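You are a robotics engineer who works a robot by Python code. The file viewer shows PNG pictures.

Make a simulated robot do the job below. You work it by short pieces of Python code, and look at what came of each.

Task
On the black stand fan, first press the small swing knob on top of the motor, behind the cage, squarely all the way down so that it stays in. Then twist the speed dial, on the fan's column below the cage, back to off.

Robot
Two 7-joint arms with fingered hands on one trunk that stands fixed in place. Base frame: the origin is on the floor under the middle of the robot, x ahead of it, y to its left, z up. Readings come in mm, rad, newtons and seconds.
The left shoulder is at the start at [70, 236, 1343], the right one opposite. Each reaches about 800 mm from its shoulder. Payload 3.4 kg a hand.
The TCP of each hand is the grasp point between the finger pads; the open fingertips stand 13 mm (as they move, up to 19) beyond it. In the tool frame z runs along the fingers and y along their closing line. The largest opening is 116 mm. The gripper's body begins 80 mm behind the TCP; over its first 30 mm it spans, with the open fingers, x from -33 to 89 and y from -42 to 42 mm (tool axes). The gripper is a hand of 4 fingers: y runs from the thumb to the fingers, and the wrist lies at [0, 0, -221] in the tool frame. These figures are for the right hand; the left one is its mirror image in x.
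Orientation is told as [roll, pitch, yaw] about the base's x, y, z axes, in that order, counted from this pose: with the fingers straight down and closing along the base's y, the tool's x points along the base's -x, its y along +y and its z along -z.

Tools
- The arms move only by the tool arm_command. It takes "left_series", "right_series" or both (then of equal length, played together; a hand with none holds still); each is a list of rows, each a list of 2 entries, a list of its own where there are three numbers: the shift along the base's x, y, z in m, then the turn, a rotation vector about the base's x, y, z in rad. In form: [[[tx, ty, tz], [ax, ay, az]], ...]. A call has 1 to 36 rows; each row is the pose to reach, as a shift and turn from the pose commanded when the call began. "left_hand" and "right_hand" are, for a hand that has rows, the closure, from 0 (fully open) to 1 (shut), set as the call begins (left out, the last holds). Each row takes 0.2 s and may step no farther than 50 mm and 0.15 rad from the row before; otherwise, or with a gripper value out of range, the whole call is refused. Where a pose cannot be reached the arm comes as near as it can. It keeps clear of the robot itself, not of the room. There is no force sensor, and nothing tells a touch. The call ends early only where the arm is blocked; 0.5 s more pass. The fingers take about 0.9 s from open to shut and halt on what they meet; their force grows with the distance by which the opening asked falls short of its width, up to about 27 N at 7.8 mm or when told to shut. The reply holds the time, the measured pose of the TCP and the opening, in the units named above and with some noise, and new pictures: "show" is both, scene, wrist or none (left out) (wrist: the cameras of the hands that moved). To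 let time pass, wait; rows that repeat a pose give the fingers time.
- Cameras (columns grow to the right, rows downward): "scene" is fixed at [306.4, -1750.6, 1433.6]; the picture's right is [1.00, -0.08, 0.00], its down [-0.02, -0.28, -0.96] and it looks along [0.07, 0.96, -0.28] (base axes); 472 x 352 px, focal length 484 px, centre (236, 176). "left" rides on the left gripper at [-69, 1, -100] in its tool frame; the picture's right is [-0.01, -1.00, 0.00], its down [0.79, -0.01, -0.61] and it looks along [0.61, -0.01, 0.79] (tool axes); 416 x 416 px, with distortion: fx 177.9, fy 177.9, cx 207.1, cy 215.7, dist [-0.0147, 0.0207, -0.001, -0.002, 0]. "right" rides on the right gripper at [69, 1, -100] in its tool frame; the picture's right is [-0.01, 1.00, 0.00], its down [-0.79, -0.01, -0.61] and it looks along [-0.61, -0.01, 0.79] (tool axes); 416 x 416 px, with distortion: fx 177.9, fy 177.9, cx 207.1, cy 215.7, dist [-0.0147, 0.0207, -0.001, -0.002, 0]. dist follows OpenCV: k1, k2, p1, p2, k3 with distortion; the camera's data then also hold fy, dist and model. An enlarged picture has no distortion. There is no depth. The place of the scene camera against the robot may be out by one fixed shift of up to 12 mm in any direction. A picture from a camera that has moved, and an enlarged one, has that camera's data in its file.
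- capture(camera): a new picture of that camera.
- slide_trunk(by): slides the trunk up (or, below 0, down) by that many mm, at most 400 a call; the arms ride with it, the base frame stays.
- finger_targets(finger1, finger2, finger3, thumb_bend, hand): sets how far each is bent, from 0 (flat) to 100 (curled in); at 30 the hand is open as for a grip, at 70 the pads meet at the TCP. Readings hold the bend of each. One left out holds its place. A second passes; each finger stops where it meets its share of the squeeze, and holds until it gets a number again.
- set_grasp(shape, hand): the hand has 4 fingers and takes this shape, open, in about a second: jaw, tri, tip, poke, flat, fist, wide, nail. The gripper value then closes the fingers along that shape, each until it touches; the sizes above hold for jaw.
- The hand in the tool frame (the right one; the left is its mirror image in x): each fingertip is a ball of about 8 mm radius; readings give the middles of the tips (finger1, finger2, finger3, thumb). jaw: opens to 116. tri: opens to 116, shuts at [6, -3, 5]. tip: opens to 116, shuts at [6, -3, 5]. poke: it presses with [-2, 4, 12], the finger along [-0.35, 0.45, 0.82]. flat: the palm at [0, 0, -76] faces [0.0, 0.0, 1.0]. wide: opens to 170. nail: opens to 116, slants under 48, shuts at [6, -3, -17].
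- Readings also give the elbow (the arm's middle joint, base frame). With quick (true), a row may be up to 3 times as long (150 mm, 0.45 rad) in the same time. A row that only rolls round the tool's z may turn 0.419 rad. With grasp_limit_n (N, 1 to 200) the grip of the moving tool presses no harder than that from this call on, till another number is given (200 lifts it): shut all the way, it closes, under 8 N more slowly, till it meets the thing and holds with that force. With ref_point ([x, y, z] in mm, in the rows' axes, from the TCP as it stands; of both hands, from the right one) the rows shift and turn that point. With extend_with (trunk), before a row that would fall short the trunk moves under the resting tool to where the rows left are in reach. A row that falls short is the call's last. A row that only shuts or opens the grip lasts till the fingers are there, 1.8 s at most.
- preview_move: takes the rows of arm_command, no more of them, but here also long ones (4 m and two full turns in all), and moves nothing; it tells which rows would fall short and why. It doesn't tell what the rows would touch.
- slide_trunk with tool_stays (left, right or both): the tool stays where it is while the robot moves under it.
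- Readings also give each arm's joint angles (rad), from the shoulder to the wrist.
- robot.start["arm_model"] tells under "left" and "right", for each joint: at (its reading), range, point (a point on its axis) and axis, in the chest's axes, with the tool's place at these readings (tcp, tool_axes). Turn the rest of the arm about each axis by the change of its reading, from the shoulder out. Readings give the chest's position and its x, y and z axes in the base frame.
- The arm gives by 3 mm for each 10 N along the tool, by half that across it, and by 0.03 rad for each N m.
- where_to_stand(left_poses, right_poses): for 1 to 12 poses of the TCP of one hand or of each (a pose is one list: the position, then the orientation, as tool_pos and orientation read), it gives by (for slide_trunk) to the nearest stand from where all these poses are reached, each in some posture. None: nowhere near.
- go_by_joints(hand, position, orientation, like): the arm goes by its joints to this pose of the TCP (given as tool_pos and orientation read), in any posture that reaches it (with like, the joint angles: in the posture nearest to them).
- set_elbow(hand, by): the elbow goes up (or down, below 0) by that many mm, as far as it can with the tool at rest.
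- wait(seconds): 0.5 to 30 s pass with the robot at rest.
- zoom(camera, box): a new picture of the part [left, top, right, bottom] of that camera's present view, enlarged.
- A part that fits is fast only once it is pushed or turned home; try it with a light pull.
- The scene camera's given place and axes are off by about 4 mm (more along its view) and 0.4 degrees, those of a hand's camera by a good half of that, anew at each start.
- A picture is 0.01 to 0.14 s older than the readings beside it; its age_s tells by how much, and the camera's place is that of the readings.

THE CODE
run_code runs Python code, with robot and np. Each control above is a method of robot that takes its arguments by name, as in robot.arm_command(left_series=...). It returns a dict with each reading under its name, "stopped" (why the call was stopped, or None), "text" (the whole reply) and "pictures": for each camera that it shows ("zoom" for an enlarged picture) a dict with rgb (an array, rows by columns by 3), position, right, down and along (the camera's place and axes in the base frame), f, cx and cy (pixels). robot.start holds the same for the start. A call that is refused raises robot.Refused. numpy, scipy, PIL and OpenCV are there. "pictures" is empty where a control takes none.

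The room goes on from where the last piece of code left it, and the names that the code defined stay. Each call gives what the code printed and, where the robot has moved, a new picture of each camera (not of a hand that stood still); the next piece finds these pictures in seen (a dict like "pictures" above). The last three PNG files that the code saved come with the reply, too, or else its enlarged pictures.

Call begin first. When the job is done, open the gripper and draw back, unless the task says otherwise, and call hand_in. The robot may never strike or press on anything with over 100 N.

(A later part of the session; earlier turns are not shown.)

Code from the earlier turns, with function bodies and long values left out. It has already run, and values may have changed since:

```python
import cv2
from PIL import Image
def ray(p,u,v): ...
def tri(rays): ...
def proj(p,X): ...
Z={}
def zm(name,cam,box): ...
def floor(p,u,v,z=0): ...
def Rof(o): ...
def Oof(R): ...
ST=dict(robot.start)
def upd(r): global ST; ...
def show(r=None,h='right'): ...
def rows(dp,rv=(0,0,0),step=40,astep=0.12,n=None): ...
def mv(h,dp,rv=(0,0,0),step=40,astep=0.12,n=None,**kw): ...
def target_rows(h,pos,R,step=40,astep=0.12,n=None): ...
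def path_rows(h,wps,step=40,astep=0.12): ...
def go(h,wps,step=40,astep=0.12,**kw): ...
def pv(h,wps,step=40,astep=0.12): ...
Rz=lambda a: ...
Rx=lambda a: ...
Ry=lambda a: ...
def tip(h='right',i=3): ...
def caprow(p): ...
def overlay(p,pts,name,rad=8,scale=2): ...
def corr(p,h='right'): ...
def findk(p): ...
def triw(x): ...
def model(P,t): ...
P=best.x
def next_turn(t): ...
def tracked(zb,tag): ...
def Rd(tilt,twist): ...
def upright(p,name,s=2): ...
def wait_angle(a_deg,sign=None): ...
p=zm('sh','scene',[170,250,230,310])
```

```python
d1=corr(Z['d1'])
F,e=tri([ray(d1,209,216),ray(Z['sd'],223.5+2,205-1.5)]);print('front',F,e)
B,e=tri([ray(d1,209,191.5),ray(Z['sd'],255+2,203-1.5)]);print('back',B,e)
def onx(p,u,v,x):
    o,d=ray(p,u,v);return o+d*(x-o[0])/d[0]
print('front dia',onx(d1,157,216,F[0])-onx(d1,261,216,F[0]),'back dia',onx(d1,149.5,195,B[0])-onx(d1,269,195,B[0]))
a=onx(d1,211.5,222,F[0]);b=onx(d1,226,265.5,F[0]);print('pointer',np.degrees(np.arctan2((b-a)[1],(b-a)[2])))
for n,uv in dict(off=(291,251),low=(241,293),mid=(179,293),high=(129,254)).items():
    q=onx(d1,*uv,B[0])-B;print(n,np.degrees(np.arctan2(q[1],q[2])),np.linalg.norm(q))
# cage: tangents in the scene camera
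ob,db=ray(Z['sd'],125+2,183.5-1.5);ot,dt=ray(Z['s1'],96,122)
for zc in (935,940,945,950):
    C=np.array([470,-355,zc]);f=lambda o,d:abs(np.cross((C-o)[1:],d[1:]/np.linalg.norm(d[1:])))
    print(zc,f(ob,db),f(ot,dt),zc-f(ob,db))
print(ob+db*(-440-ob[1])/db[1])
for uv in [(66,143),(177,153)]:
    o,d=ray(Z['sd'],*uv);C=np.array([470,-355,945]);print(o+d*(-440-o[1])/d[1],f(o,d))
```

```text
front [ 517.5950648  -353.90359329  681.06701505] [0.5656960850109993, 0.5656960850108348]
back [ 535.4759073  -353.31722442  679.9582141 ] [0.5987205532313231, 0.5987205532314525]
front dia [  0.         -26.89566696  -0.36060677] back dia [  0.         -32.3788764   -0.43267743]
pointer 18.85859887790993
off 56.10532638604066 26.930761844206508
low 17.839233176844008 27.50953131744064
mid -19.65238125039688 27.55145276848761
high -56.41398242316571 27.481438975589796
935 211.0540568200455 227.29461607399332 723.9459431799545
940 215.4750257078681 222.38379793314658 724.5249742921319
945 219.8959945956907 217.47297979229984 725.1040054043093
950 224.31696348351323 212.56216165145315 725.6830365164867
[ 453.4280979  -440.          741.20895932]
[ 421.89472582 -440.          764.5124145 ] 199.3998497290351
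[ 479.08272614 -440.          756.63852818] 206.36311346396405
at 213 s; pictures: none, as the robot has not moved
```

```python
hold=[[[0,0,0],[0,0,0]]]
tiles=[]
for sh in ('tip','tri'):
    upd(robot.set_grasp(shape=sh,hand='right'));print(sh,ST['right_gripper_width'],ST['right_fingertips'],ST['right_bend'])
    for c in (0.5,0.62,0.75):
        upd(robot.arm_command(right_series=hold*3,right_hand=c));print(c,ST['right_gripper_width'],ST['right_fingertips'],ST['right_bend'])
        if c!=0.62:
            tiles.append(np.hstack([robot.zoom(camera='scene',box=[160,250,230,310])['pictures']['zoom']['rgb'],cv2.resize(robot.capture(camera='right')['pictures']['right']['rgb'],(352,352))]))
Image.fromarray(np.vstack([np.hstack(tiles[:2]),np.hstack(tiles[2:])])).save('shapes.png')
```

```text
tip 114.4 [[18.2, 65.6, 4.0], [-18.8, 66.1, 4.8], [-18.4, -65.9, 4.9], [18.4, -66.5, 3.7]] [30.0, 30.0, 30.0, 31.0]
0.5 58.0 [[19.5, 36.9, 5.1], [-18.5, 37.0, 4.8], [-18.7, -36.5, 5.1], [17.9, -36.9, 4.4]] [50.0, 50.0, 50.0, 50.0]
0.62 44.8 [[18.7, 30.6, 4.8], [-19.4, 30.4, 4.0], [-18.5, -30.0, 3.8], [17.7, -30.3, 4.6]] [55.0, 55.0, 55.0, 54.0]
0.75 28.4 [[18.8, 22.7, 5.1], [-19.6, 22.9, 5.0], [-19.1, -22.8, 5.3], [18.7, -22.9, 4.7]] [60.0, 60.0, 60.0, 60.0]
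tri 115.7 [[18.8, 64.3, 4.8], [-17.6, 65.1, 5.6], [-19.5, -64.4, 5.3], [18.0, -64.9, 4.8]] [31.0, 31.0, 31.0, 29.0]
0.5 57.0 [[19.1, 36.3, 4.2], [-19.1, 36.4, 3.9], [-18.7, -37.2, 5.0], [18.0, -36.7, 5.5]] [51.0, 50.0, 50.0, 50.0]
0.62 44.6 [[19.6, 29.4, 4.3], [-18.4, 30.4, 4.3], [-19.1, -30.5, 5.4], [18.4, -31.5, 4.8]] [55.0, 55.0, 55.0, 54.0]
0.75 29.2 [[19.2, 21.2, 3.8], [-18.6, 21.1, 4.3], [-19.4, -21.0, 3.7], [18.0, -21.2, 3.8]] [61.0, 61.0, 61.0, 60.0]
at 226 s; pictures: scene, right, shapes.png
```

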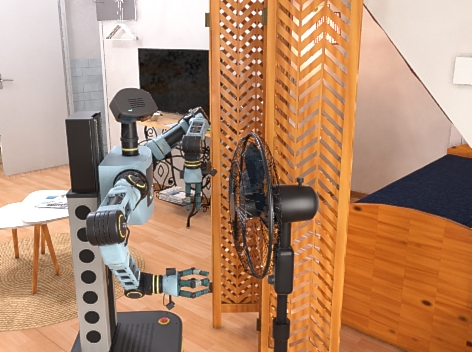

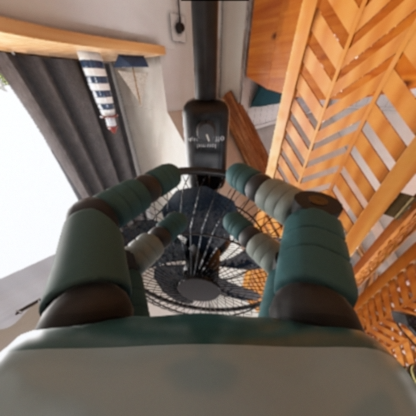

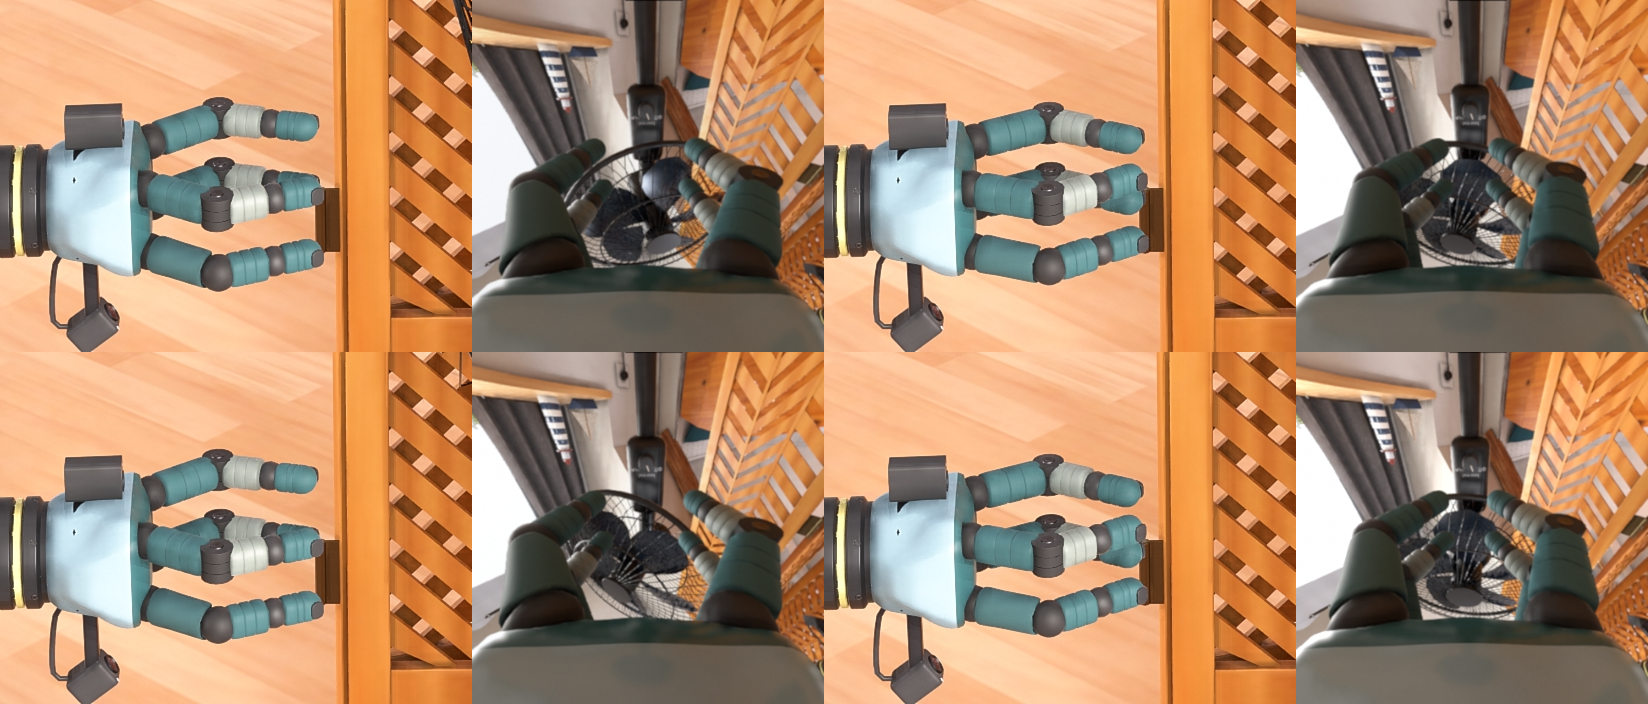

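```python
upd(robot.set_grasp(shape='jaw',hand='right'))
upd(robot.finger_targets(finger1=15,thumb_bend=15,finger2=51,finger3=51,hand='right'));print(ST['right_fingertips'],ST['right_bend'])
G=np.array([523.5,-353.6,680.6]);GT=np.array([-19,0,4.6])
def pose(g,tw,tilt=20):
    R=Rd(tilt,tw);return (np.array(g)-R@GT,R)
pv('right',[pose(G+[-190,0,-30],0),pose(G+[-60,0,-10],18),pose(G,18),pose(G,0),pose(G,-28)])
```

```text
[[18.6, 79.8, -1.0], [-18.4, 40.8, 6.3], [-19.5, -43.2, 6.6], [18.0, -79.4, -1.5]] [15.0, 47.0, 46.0, 16.0]
every row is in reach
right fingertips at the last pose, as now bent (base frame): [[530.0, -302.0, 609.0], [523.0, -319.0, 662.0], [523.0, -392.0, 701.0], [528.0, -442.0, 684.0]]
at 230 s; pictures: scene, right
```

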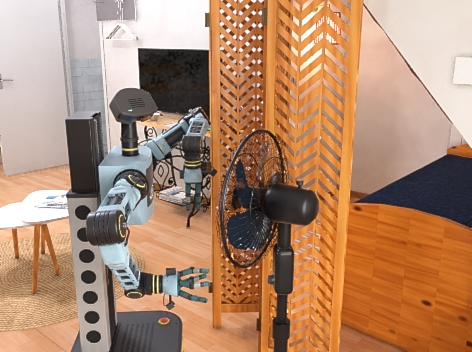

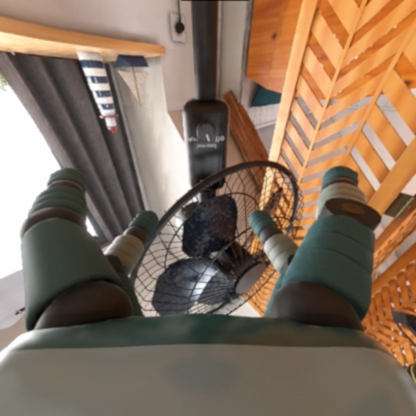

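```python
upd(robot.finger_targets(finger2=52,finger3=52,hand='right'));print(ST['right_fingertips'],ST['right_bend'])
go('right',[pose(G+[-190,0,-35],0),pose(G+[-150,0,-35],18)],step=25,astep=0.08)
go('right',[pose(G+[-45,0,-12],18)],step=20,astep=0.08)
def mid(): return (tip(i=1)+tip(i=2))/2
print(mid(),tip(i=1),tip(i=2),ST['right_fingertips'])
wait_angle(-15)
p=zm('sa','scene',[222,245,292,315]);overlay(p,[tip(i=i) for i in range(4)],'sa.png')
p=zm('ra','right',[140,130,280,270]);overlay(corr(p),[tip(i=i) for i in range(4)]+[F],'ra.png')
```

```text
[[18.6, 79.8, -1.0], [-18.4, 34.1, 4.9], [-19.0, -34.1, 5.0], [18.0, -79.4, -1.5]] [15.0, 52.0, 52.0, 16.0]
t 235.4 stop None right [373.1, -347.6, 627.7] [2.379, -1.103, -2.443] w 144.2 q [0.545, 1.115, -1.95, 1.754, -1.419, -1.838, 1.272] elb [136.8, -467.6, 819.9] chest [1.5, -1.0, 948.8]
t 237.0 stop None right [483.0, -348.3, 649.3] [2.38, -1.103, -2.434] w 144.2 q [0.693, 1.077, -1.812, 1.663, -1.311, -1.569, 1.295] elb [164.3, -463.6, 825.6] chest [1.2, -1.3, 949.7]
[ 481.2424144  -354.2983414   667.60637303] [ 481.21754581 -321.79819336  677.9331469 ] [ 481.267283   -386.79848944  657.27959915] [[19.0, 79.9, -2.3], [-18.4, 34.1, 4.9], [-19.0, -34.1, 5.0], [18.0, -79.4, -1.5]]
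sa {'position': array([  306.4, -1750.6,  1433.6]), 'right': array([ 0.9971, -0.0764,  0.    ]), 'down': array([-0.0211, -0.2753, -0.9611]), 'along': array([ 0.0734,  0.9583, -0.2761]), 'f': 2431.6, 'cx': 130.4, 'cy': -347.0, 'age_s': 0.068} (352, 472, 3)
ra {'position': array([ 413.3, -316.9,  556.2]), 'right': array([-0.0046,  0.9476,  0.3192]), 'down': array([-0.8409, -0.1765,  0.5115]), 'along': array([ 0.5411, -0.266 ,  0.7978]), 'f': 526.8, 'cx': 198.7, 'cy': 254.1, 'age_s': 0.078} (416, 416, 3)
at 244 s; pictures: scene, right, sa.png, ra.png
```

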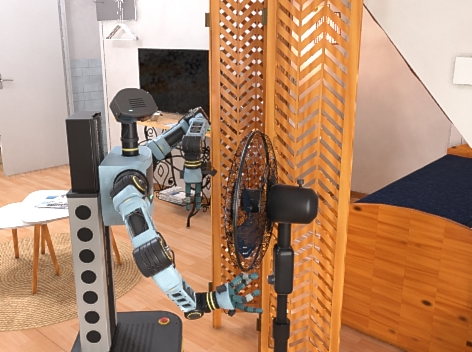

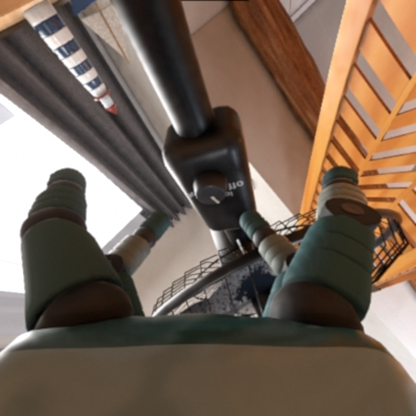

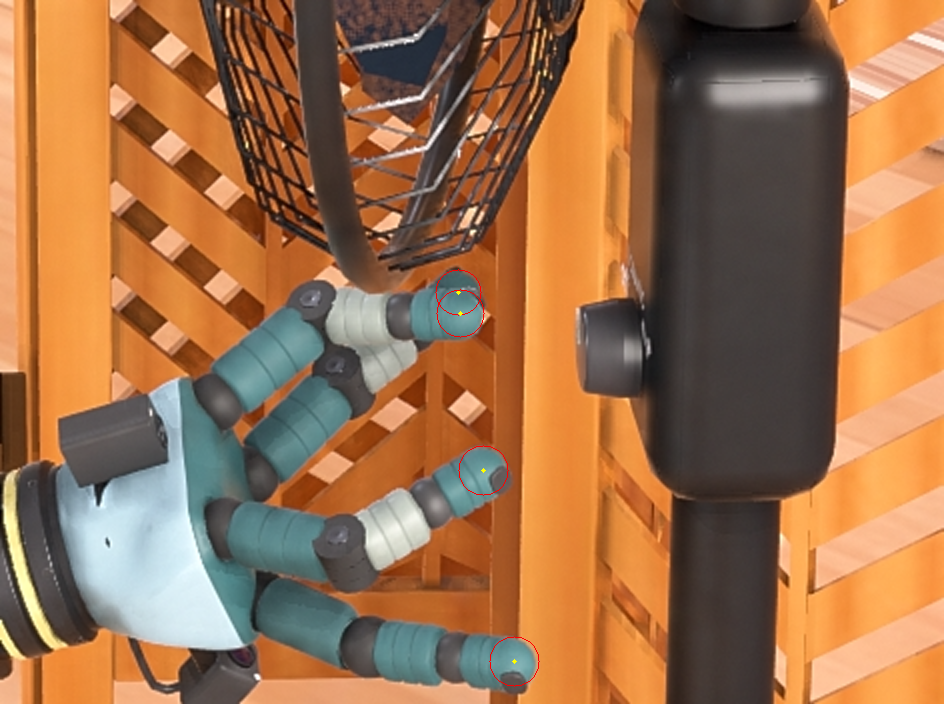

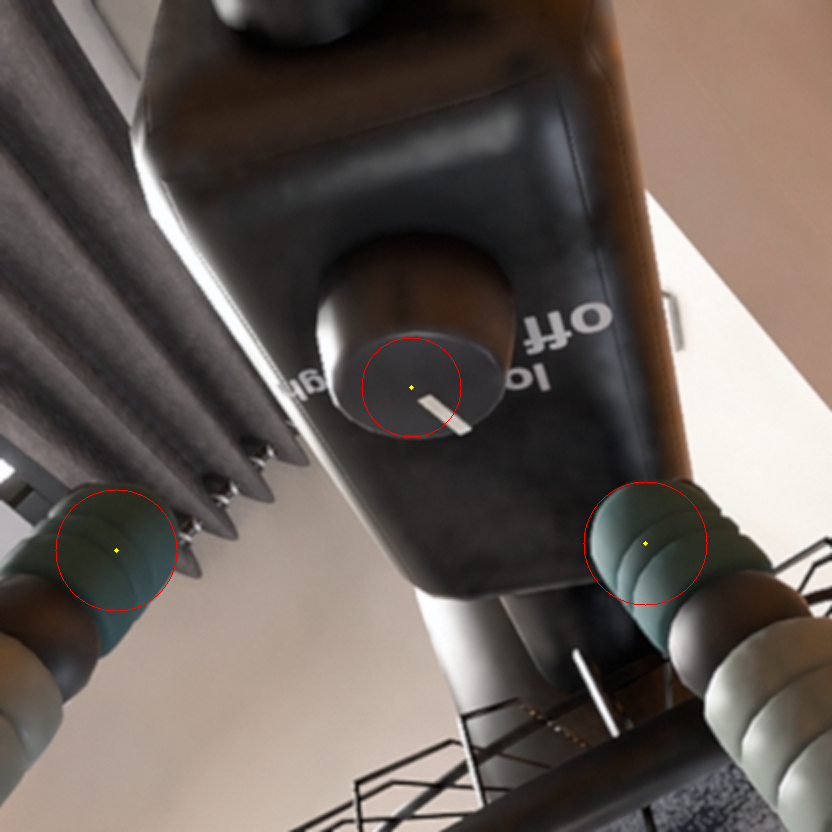

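```python
G=np.array([523.5,-352.9,680.6])
mv('right',G+[-10,0,0]-mid(),step=12);print(mid())
mv('right',G-mid(),step=6);print(mid(),tip(i=1),tip(i=2))
wait_angle(-15)
p=zm('sa','scene',[222,245,292,315]);overlay(p,[tip(i=i) for i in range(4)],'sa.png')
p=zm('ra','right',[140,170,280,310]);overlay(corr(p),[tip(i=i) for i in range(4)]+[F,mid()],'ra.png')
```

```text
t 247.0 stop None right [514.8, -346.7, 663.4] [2.378, -1.106, -2.435] w 144.2 q [0.775, 1.063, -1.817, 1.644, -1.262, -1.503, 1.29] elb [175.2, -460.2, 833.5] chest [2.3, -1.0, 947.6]
[ 513.0782028  -352.67032299  681.71892895]
t 247.8 stop None right [524.0, -346.9, 662.4] [2.38, -1.104, -2.437] w 144.2 q [0.782, 1.042, -1.805, 1.611, -1.255, -1.484, 1.3] elb [178.8, -458.4, 830.7] chest [2.4, -1.0, 947.6]
[ 522.23837648 -352.8811825   680.71159847] [ 522.31886797 -320.37442404  691.01726079] [ 522.157885   -385.38794095  670.40593615]
sa {'position': array([  306.4, -1750.6,  1433.6]), 'right': array([ 0.9971, -0.0764,  0.    ]), 'down': array([-0.0211, -0.2753, -0.9611]), 'along': array([ 0.0734,  0.9583, -0.2761]), 'f': 2431.6, 'cx': 130.4, 'cy': -347.0, 'age_s': 0.079} (352, 472, 3)
ra {'position': array([ 453.7, -316. ,  568.3]), 'right': array([-0.005 ,  0.9477,  0.319 ]), 'down': array([-0.8411, -0.1766,  0.5113]), 'along': array([ 0.541 , -0.2657,  0.7979]), 'f': 526.2, 'cx': 198.5, 'cy': 135.3, 'age_s': 0.1} (416, 416, 3)
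at 259 s; pictures: scene, right, sa.png, ra.png
```

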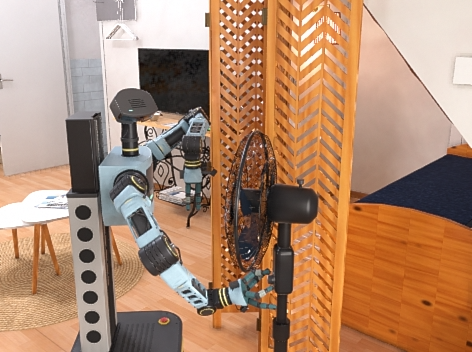

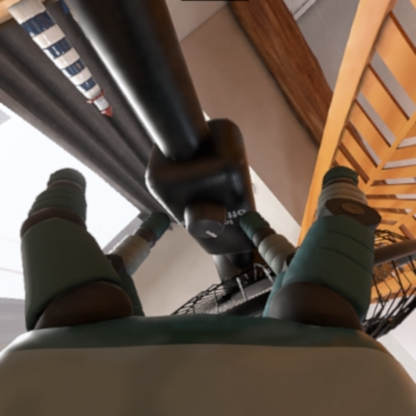

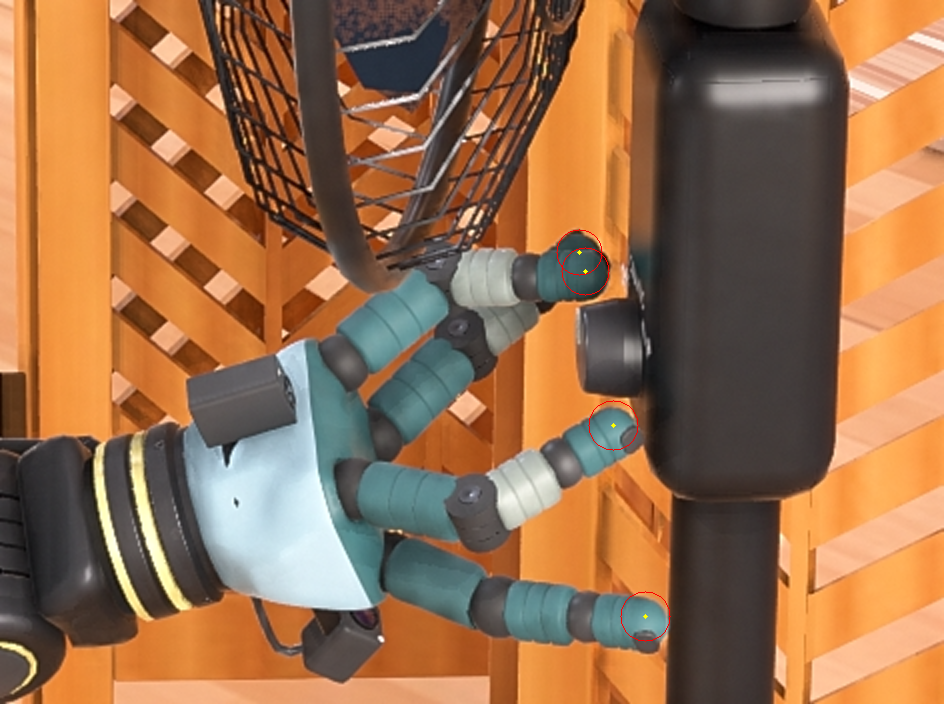

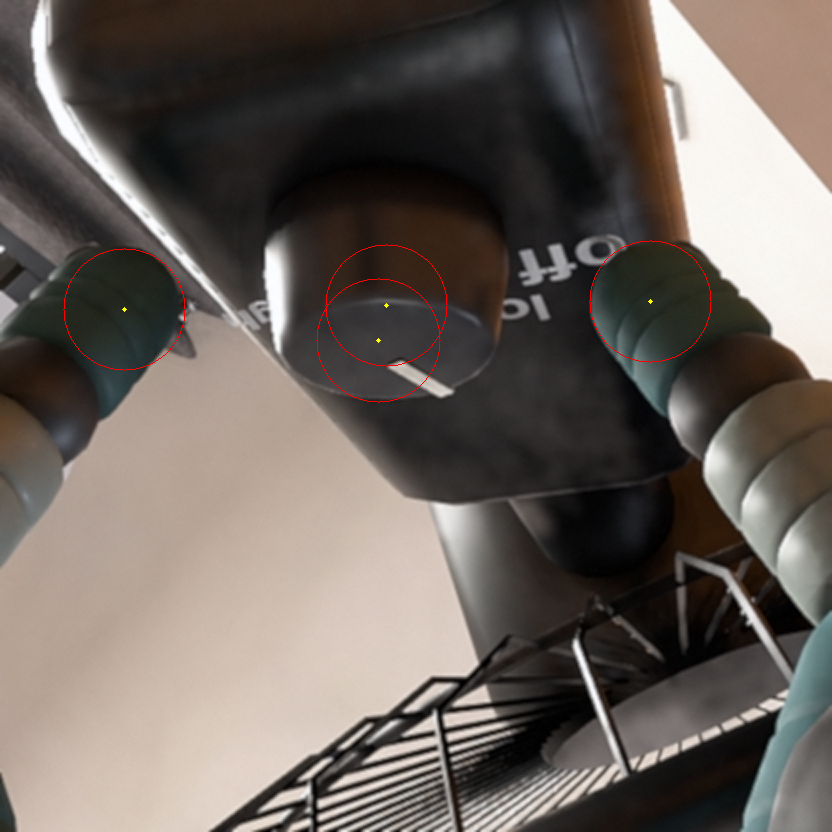

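```python
mv('right',[1.5,0,0],n=1);print(mid())
upd(robot.finger_targets(finger2=70,finger3=70,hand='right'));print(ST['right_fingertips'],ST['right_bend'])
upd(robot.wait(seconds=0.8));print(ST['right_fingertips'],ST['right_bend'],mid());show()
p=zm('sa','scene',[222,245,292,315]);overlay(p,[tip(i=i) for i in range(4)],'sa.png')
p=zm('ra','right',[140,170,280,310]);overlay(corr(p),[tip(i=i) for i in range(4)],'ra.png')
```

```text
t 261.6 stop None right [526.6, -347.4, 661.4] [2.379, -1.105, -2.432] w 144.2 q [0.782, 1.037, -1.805, 1.602, -1.253, -1.48, 1.302] elb [179.0, -460.4, 827.8] chest [2.4, -1.0, 947.6]
[ 524.88221441 -353.38268961  679.71527061]
[[19.0, 79.9, -2.3], [-18.6, 22.9, 7.9], [-18.9, -20.7, 7.7], [18.0, -79.4, -1.5]] [15.0, 60.0, 60.0, 16.0]
[[19.0, 79.9, -2.3], [-18.6, 22.9, 7.9], [-18.9, -20.8, 9.4], [18.0, -79.4, -1.5]] [15.0, 60.0, 60.0, 16.0] [ 524.56633384 -352.51192901  680.28521702]
t 263.5 stop None right [522.9, -347.1, 660.4] [2.38, -1.103, -2.44] w 144.2 q [0.777, 1.035, -1.805, 1.604, -1.253, -1.489, 1.299] elb [179.0, -460.4, 827.8] chest [1.2, -0.1, 948.0]
sa {'position': array([  306.4, -1750.6,  1433.6]), 'right': array([ 0.9971, -0.0764,  0.    ]), 'down': array([-0.0211, -0.2753, -0.9611]), 'along': array([ 0.0734,  0.9583, -0.2761]), 'f': 2431.6, 'cx': 130.4, 'cy': -347.0, 'age_s': 0.091} (352, 472, 3)
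ra {'position': array([ 453.7, -316.4,  565.8]), 'right': array([-0.0018,  0.9479,  0.3188]), 'down': array([-0.8438, -0.1725,  0.5081]), 'along': array([ 0.5367, -0.268 ,  0.8002]), 'f': 526.2, 'cx': 198.5, 'cy': 135.3, 'age_s': 0.084} (416, 416, 3)
at 264 s; pictures: scene, sa.png, ra.png
```

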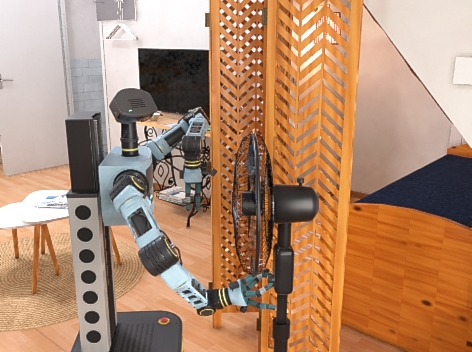

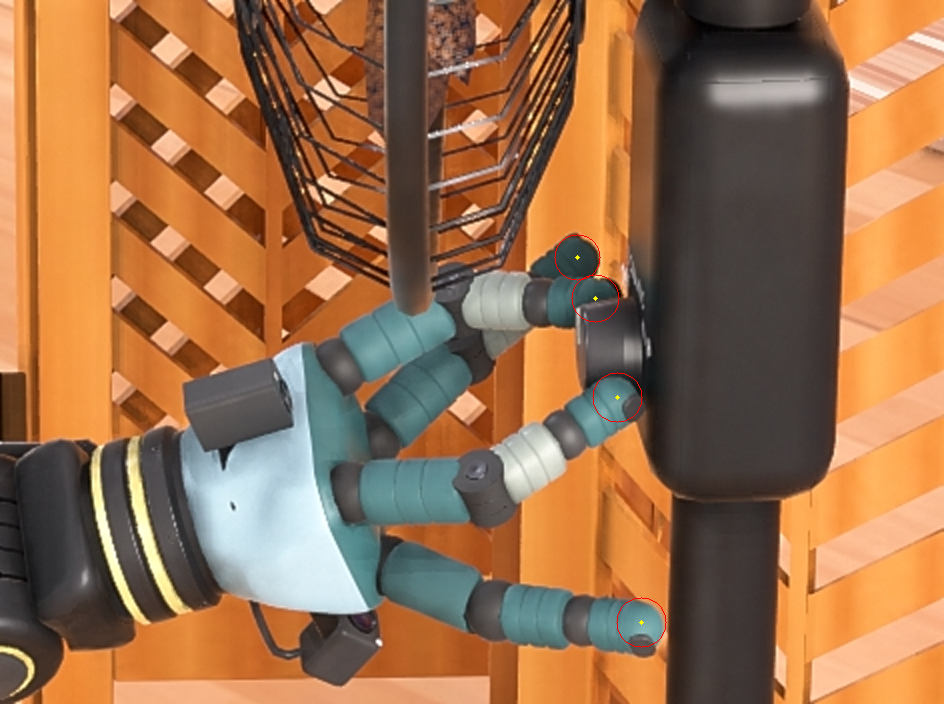

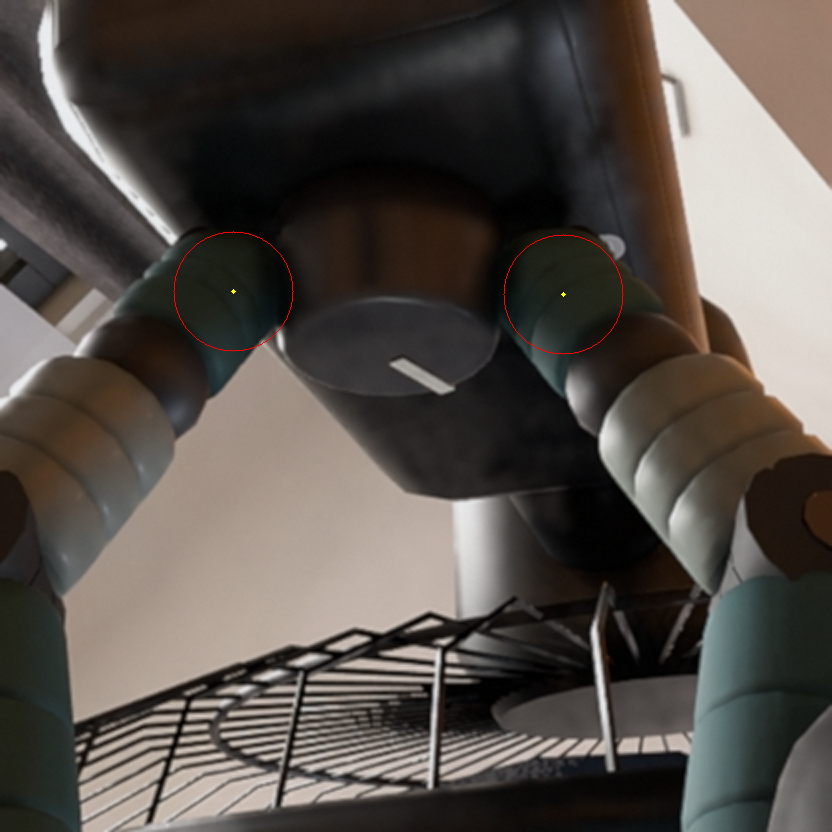

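```python
AX=np.array([524.5,-352.8,680.5])
def twist(deg,dx=0):
    ref=(AX-np.array(ST['right_tool_pos'])).tolist()
    r=upd(robot.arm_command(right_series=rows([dx,0,0],[np.radians(deg),0,0],astep=0.05),ref_point=ref));show();print(mid(),ST['right_fingertips'],ST['right_bend'])
    a,b=tip(i=1),tip(i=2);print('pinch angle',np.degrees(np.arctan2((a-b)[2],(a-b)[1])))
def pointer(p):
    g=p['rgb'].astype(float).min(2);q=corr(p)
    c=proj(q,F).round().astype(int);s=55
    sub=g[c[1]-s:c[1]+s,c[0]-s:c[0]+s]
    m=(sub>0.5*(np.median(sub)+np.percentile(sub,99.7))).astype(np.uint8)
    n,lab,st,cen=cv2.connectedComponentsWithStats(m)
    out=[]
    for i in range(1,n):
        if st[i,4]<40: continue
        ys,xs=np.where(lab==i);Pn=np.array([onx(q,x+c[0]-s,y+c[1]-s,F[0]) for x,y in zip(xs,ys)])[:,1:]
        mu=Pn.mean(0);w,V=np.linalg.eigh(np.cov(Pn.T));v=V[:,1]*np.sign(V[:,1]@(mu-F[1:]))
        out.append((int(st[i,4]),round(float(np.linalg.norm(mu-F[1:])),1),np.sqrt(w).round(1).tolist(),round(float(np.degrees(np.arctan2(v[0],v[1]))),1)))
    return out
print(pointer(Z['ra']))
twist(-20,-1)
p=zm('rb','right',[140,170,280,310]);print(pointer(p))
p=zm('sb','scene',[222,245,292,315])
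```

```text
[(1131, 26.2, [2.7, 9.0], -11.6), (196, 10.6, [0.8, 3.5], 20.1)]
t 267.9 stop None right [522.4, -354.0, 658.9] [-3.04, -1.224, 3.046] w 144.2 q [0.798, 1.073, -1.843, 1.546, -1.375, -1.433, 1.082] elb [176.9, -463.5, 832.0] chest [1.4, -0.2, 948.1]
[ 524.75701251 -353.12857775  679.81429213] [[19.0, 79.9, -2.3], [-18.9, 21.1, 9.2], [-18.9, -20.8, 9.4], [18.0, -79.4, -1.5]] [15.0, 60.0, 60.0, 16.0]
pinch angle -2.0679426335852247
rb {'position': array([ 453.3, -358.1,  560.2]), 'right': array([-0.007 ,  0.9996, -0.0277]), 'down': array([-0.84  ,  0.0091,  0.5426]), 'along': array([0.5427, 0.0271, 0.8395]), 'f': 526.2, 'cx': 198.5, 'cy': 135.3, 'age_s': 0.104} (416, 416, 3)
[(101, 25.4, [0.6, 1.3], -171.0), (43, 12.6, [0.3, 2.1], 25.9), (201, 9.7, [0.8, 3.5], 34.1)]
sb {'position': array([  306.4, -1750.6,  1433.6]), 'right': array([ 0.9971, -0.0764,  0.    ]), 'down': array([-0.0211, -0.2753, -0.9611]), 'along': array([ 0.0734,  0.9583, -0.2761]), 'f': 2431.6, 'cx': 130.4, 'cy': -347.0, 'age_s': 0.071} (352, 472, 3)
at 268 s; pictures: scene, right, 411_zoom.png, 412_zoom.png
```

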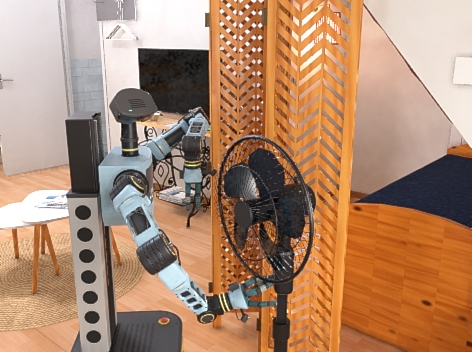

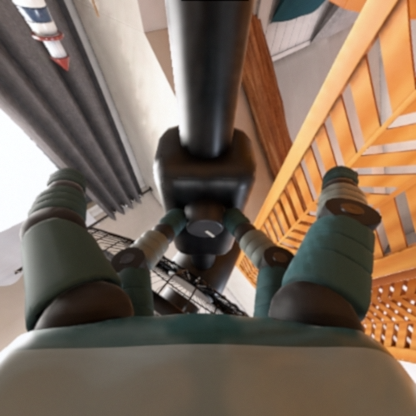

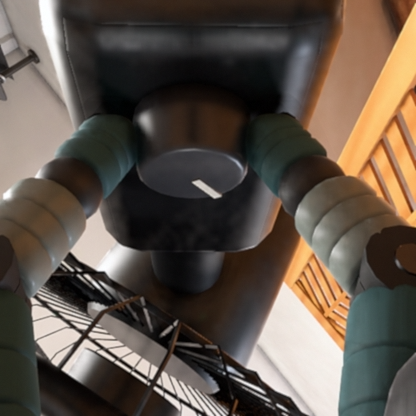

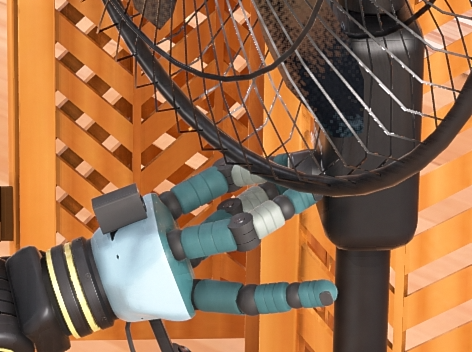

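```python
twist(-20)
p=zm('rb','right',[140,170,280,310]);print(pointer(p))
p=zm('sb','scene',[222,245,292,315])
```

```text
t 271.8 stop None right [523.3, -361.8, 659.9] [-2.265, -1.062, 2.334] w 144.2 q [0.857, 1.124, -1.911, 1.515, -1.478, -1.367, 0.86] elb [170.8, -471.8, 848.2] chest [2.4, -2.3, 950.5]
[ 525.69262749 -353.82211607  679.24815758] [[19.0, 79.9, -2.3], [-18.9, 21.1, 9.2], [-18.9, -20.8, 9.4], [18.0, -79.4, -1.5]] [15.0, 60.0, 60.0, 16.0]
pinch angle -22.078584878888194
rb {'position': array([ 452.6, -400. ,  567.7]), 'right': array([-0.0046,  0.9296, -0.3686]), 'down': array([-0.8395,  0.1966,  0.5065]), 'along': array([0.5433, 0.3117, 0.7795]), 'f': 526.2, 'cx': 198.5, 'cy': 135.3, 'age_s': 0.089} (416, 416, 3)
[(365, 22.4, [0.9, 3.6], -156.1), (170, 9.5, [0.7, 3.3], 56.0)]
sb {'position': array([  306.4, -1750.6,  1433.6]), 'right': array([ 0.9971, -0.0764,  0.    ]), 'down': array([-0.0211, -0.2753, -0.9611]), 'along': array([ 0.0734,  0.9583, -0.2761]), 'f': 2431.6, 'cx': 130.4, 'cy': -347.0, 'age_s': 0.09} (352, 472, 3)
at 272 s; pictures: scene, right, 415_zoom.png, 416_zoom.png
```

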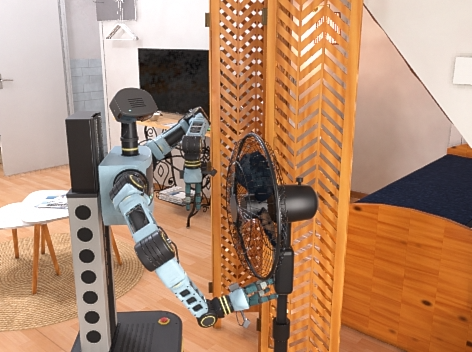

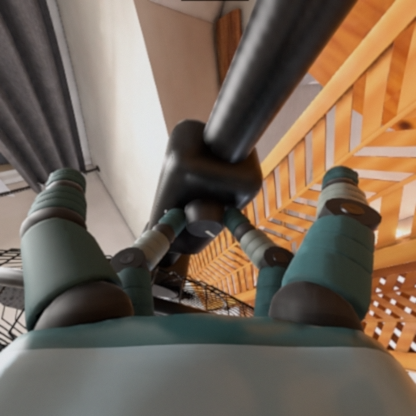

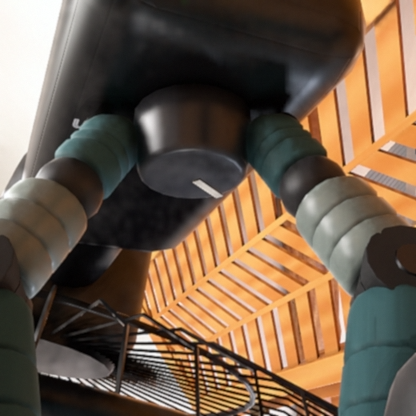

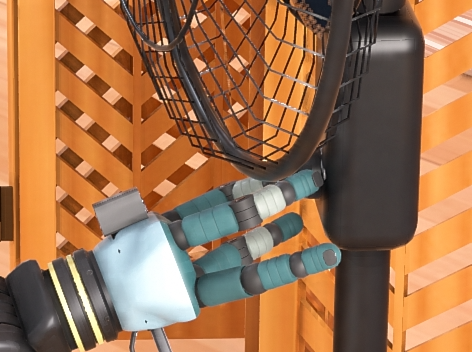

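```python
twist(-2)
p=zm('rb','right',[140,170,280,310]);print(pointer(p))
upd(robot.finger_targets(finger2=52,finger3=52,hand='right'));upd(robot.wait(seconds=0.5));print(ST['right_fingertips'],ST['right_bend'])
assert ST['right_fingertips'][1][1]>29 and ST['right_fingertips'][2][1]<-29
mv('right',[-25,0,-4],step=10)
mv('right',[-25,0,-14],step=15)
go('right',[pose(G+[-150,0,-35],-20),pose(G+[-200,0,-35],0)],step=25,astep=0.08)
go('right',[([315,-355,680],Rd(0,0))],step=25,astep=0.08)
p=zm('d2','right',[172,98,240,166]);upright(p,'d2.png');print(pointer(p))
```

```text
t 274.5 stop None right [522.7, -364.3, 660.4] [-2.215, -1.039, 2.292] w 144.2 q [0.862, 1.134, -1.915, 1.518, -1.489, -1.354, 0.836] elb [166.5, -473.8, 852.5] chest [2.4, -2.3, 950.5]
[ 525.13442212 -355.67062396  679.46121607] [[19.0, 79.9, -2.3], [-18.9, 21.1, 9.2], [-18.9, -20.8, 9.4], [18.0, -79.4, -1.5]] [15.0, 60.0, 60.0, 16.0]
pinch angle -24.011236586882656
rb {'position': array([ 452.8, -404.2,  569.8]), 'right': array([-0.007 ,  0.9156, -0.402 ]), 'down': array([-0.8383,  0.2138,  0.5015]), 'along': array([0.5451, 0.3405, 0.7661]), 'f': 526.2, 'cx': 198.5, 'cy': 135.3, 'age_s': 0.096} (416, 416, 3)
[(378, 22.4, [0.9, 3.5], -154.7), (176, 8.7, [0.7, 3.4], 57.7), (69, 31.9, [0.3, 4.5], 31.4)]
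[[19.0, 79.9, -2.3], [-19.0, 40.5, 8.2], [-19.1, -36.1, 8.6], [18.0, -79.4, -1.5]] [15.0, 47.0, 50.0, 16.0]
t 277.5 stop None right [499.2, -363.4, 658.8] [-2.21, -1.037, 2.287] w 144.2 q [0.827, 1.175, -1.923, 1.576, -1.51, -1.395, 0.812] elb [158.3, -477.8, 853.4] chest [1.0, -1.5, 949.0]
t 278.3 stop None right [475.3, -363.9, 642.5] [-2.21, -1.037, 2.289] w 144.2 q [0.771, 1.173, -1.937, 1.574, -1.529, -1.461, 0.808] elb [153.7, -477.9, 849.1] chest [1.0, -1.5, 949.0]
t 280.9 stop None right [324.0, -351.5, 627.7] [-3.135, -1.218, 3.129] w 144.2 q [0.459, 1.173, -1.991, 1.738, -1.581, -1.899, 1.007] elb [115.8, -476.3, 826.4] chest [0.6, -1.5, 949.0]
t 282.4 stop None right [316.8, -354.7, 679.1] [1.372, -1.567, -1.37] w 144.2 q [0.527, 1.655, -1.995, 2.281, -1.538, -1.466, 0.937] elb [60.1, -515.9, 939.0] chest [1.9, -1.4, 949.1]
d2 {'position': array([ 216. , -354.7,  611.4]), 'right': array([-0.0014,  0.9999,  0.0143]), 'down': array([-0.6061, -0.0123,  0.7954]), 'along': array([ 0.7955, -0.0075,  0.606 ]), 'f': 1086.1, 'cx': 213.8, 'cy': 719.3, 'age_s': 0.1} (416, 416, 3)
[(94, 14.1, [0.4, 2.2], 15.5), (407, 6.4, [0.7, 3.3], 59.9)]
at 282 s; pictures: scene, right, d2.png
```

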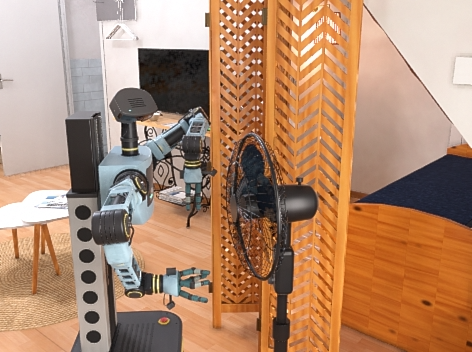

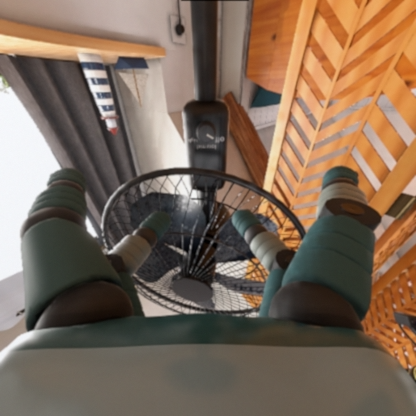

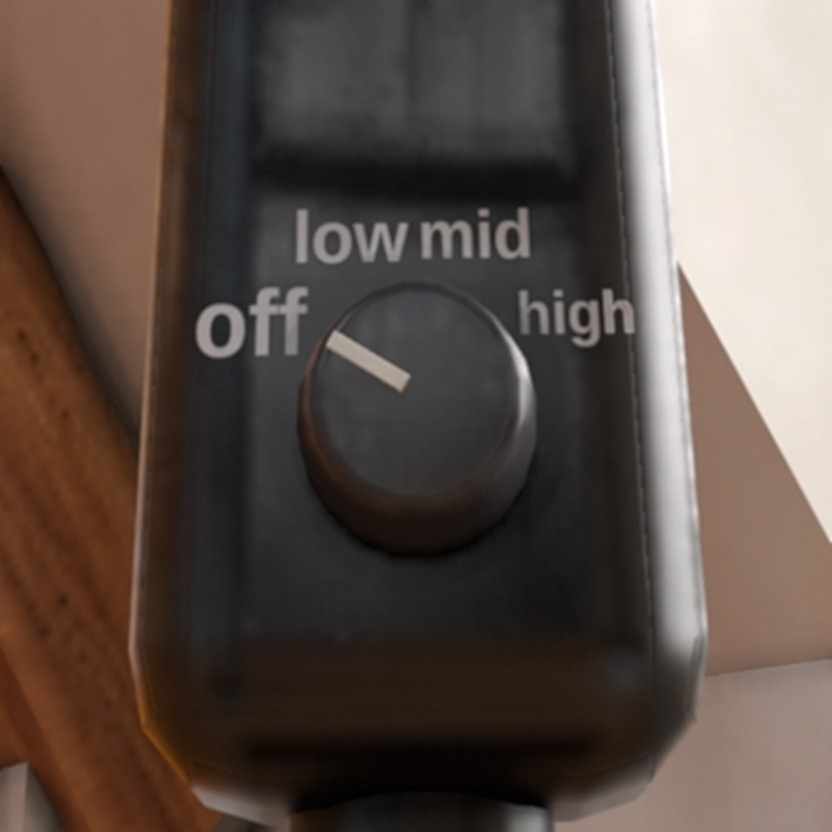

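```python
upd(robot.set_grasp(shape='jaw',hand='right'))
go('right',[([285,-385,680],Rd(0,0))],step=25)
upd(robot.wait(seconds=8))
a=robot.zoom(camera='scene',box=[210,120,340,300])['pictures']['zoom']['rgb']
upd(robot.wait(seconds=2.3))
b=robot.zoom(camera='scene',box=[210,120,340,300])['pictures']['zoom']['rgb']
k=robot.zoom(camera='scene',box=[270,145,330,205])['pictures']['zoom']['rgb']
print(np.abs(a.astype(float)-b).mean(),(np.abs(a.astype(float)-b).max(2)>50).sum())
Image.fromarray(np.hstack([a,b,k])).save('end.png')
s0=robot.start['pictures']['scene']['rgb'];s1=robot.capture(camera='scene')['pictures']['scene']['rgb']
Image.fromarray(cv2.resize(np.hstack([s0,s1]),None,fx=1.6,fy=1.6,interpolation=cv2.INTER_CUBIC)).save('cmp.png')
print(ST['right_gripper_width'],ST['left_gripper_width'])
```

```text
t 286.3 stop None right [285.7, -384.0, 680.4] [-0.876, -1.568, 0.879] w 115.7 q [0.471, 1.724, -2.035, 2.231, -1.628, -1.525, 1.047] elb [50.8, -509.3, 959.5] chest [1.9, -1.4, 949.1]
1.0393554185927067 68
115.7 115.9
at 297 s; pictures: scene, right, end.png, cmp.png
```

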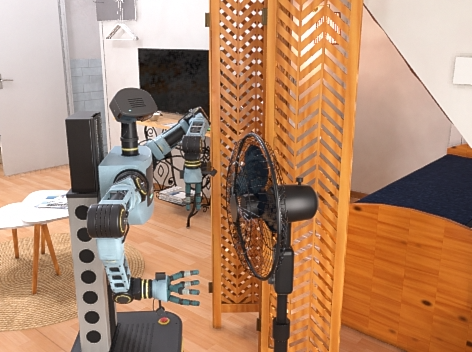

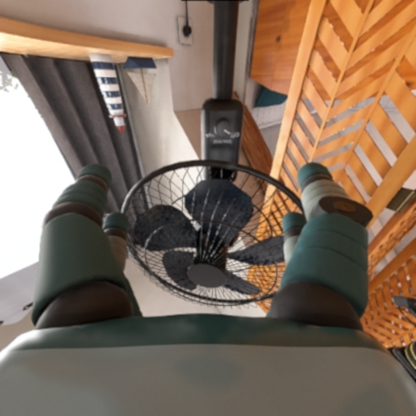

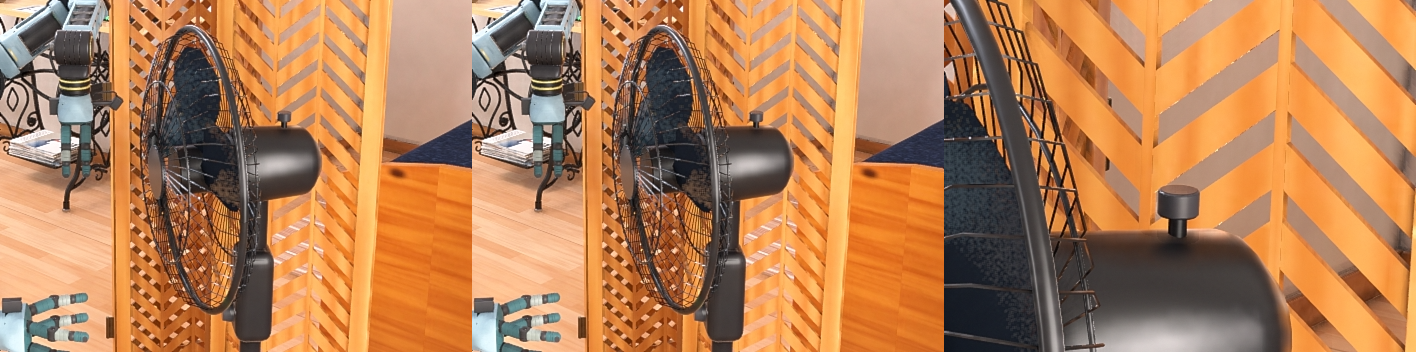

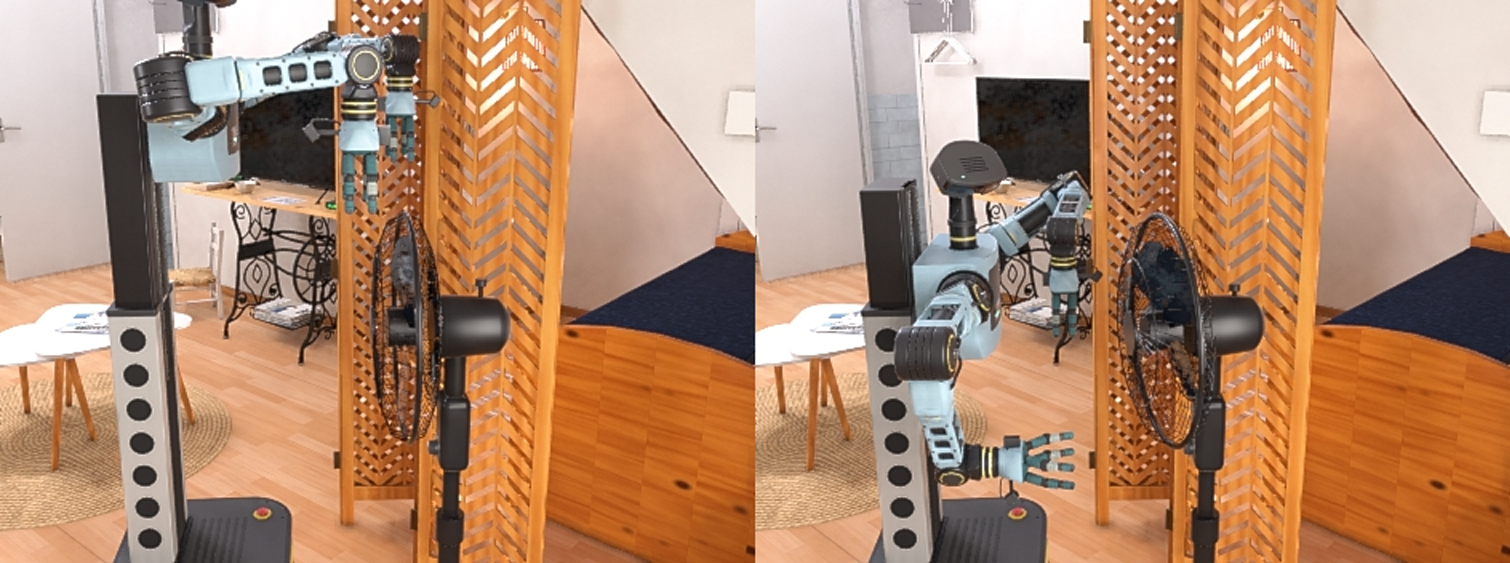

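Request:
hand_in()

```text
Handed in.
```

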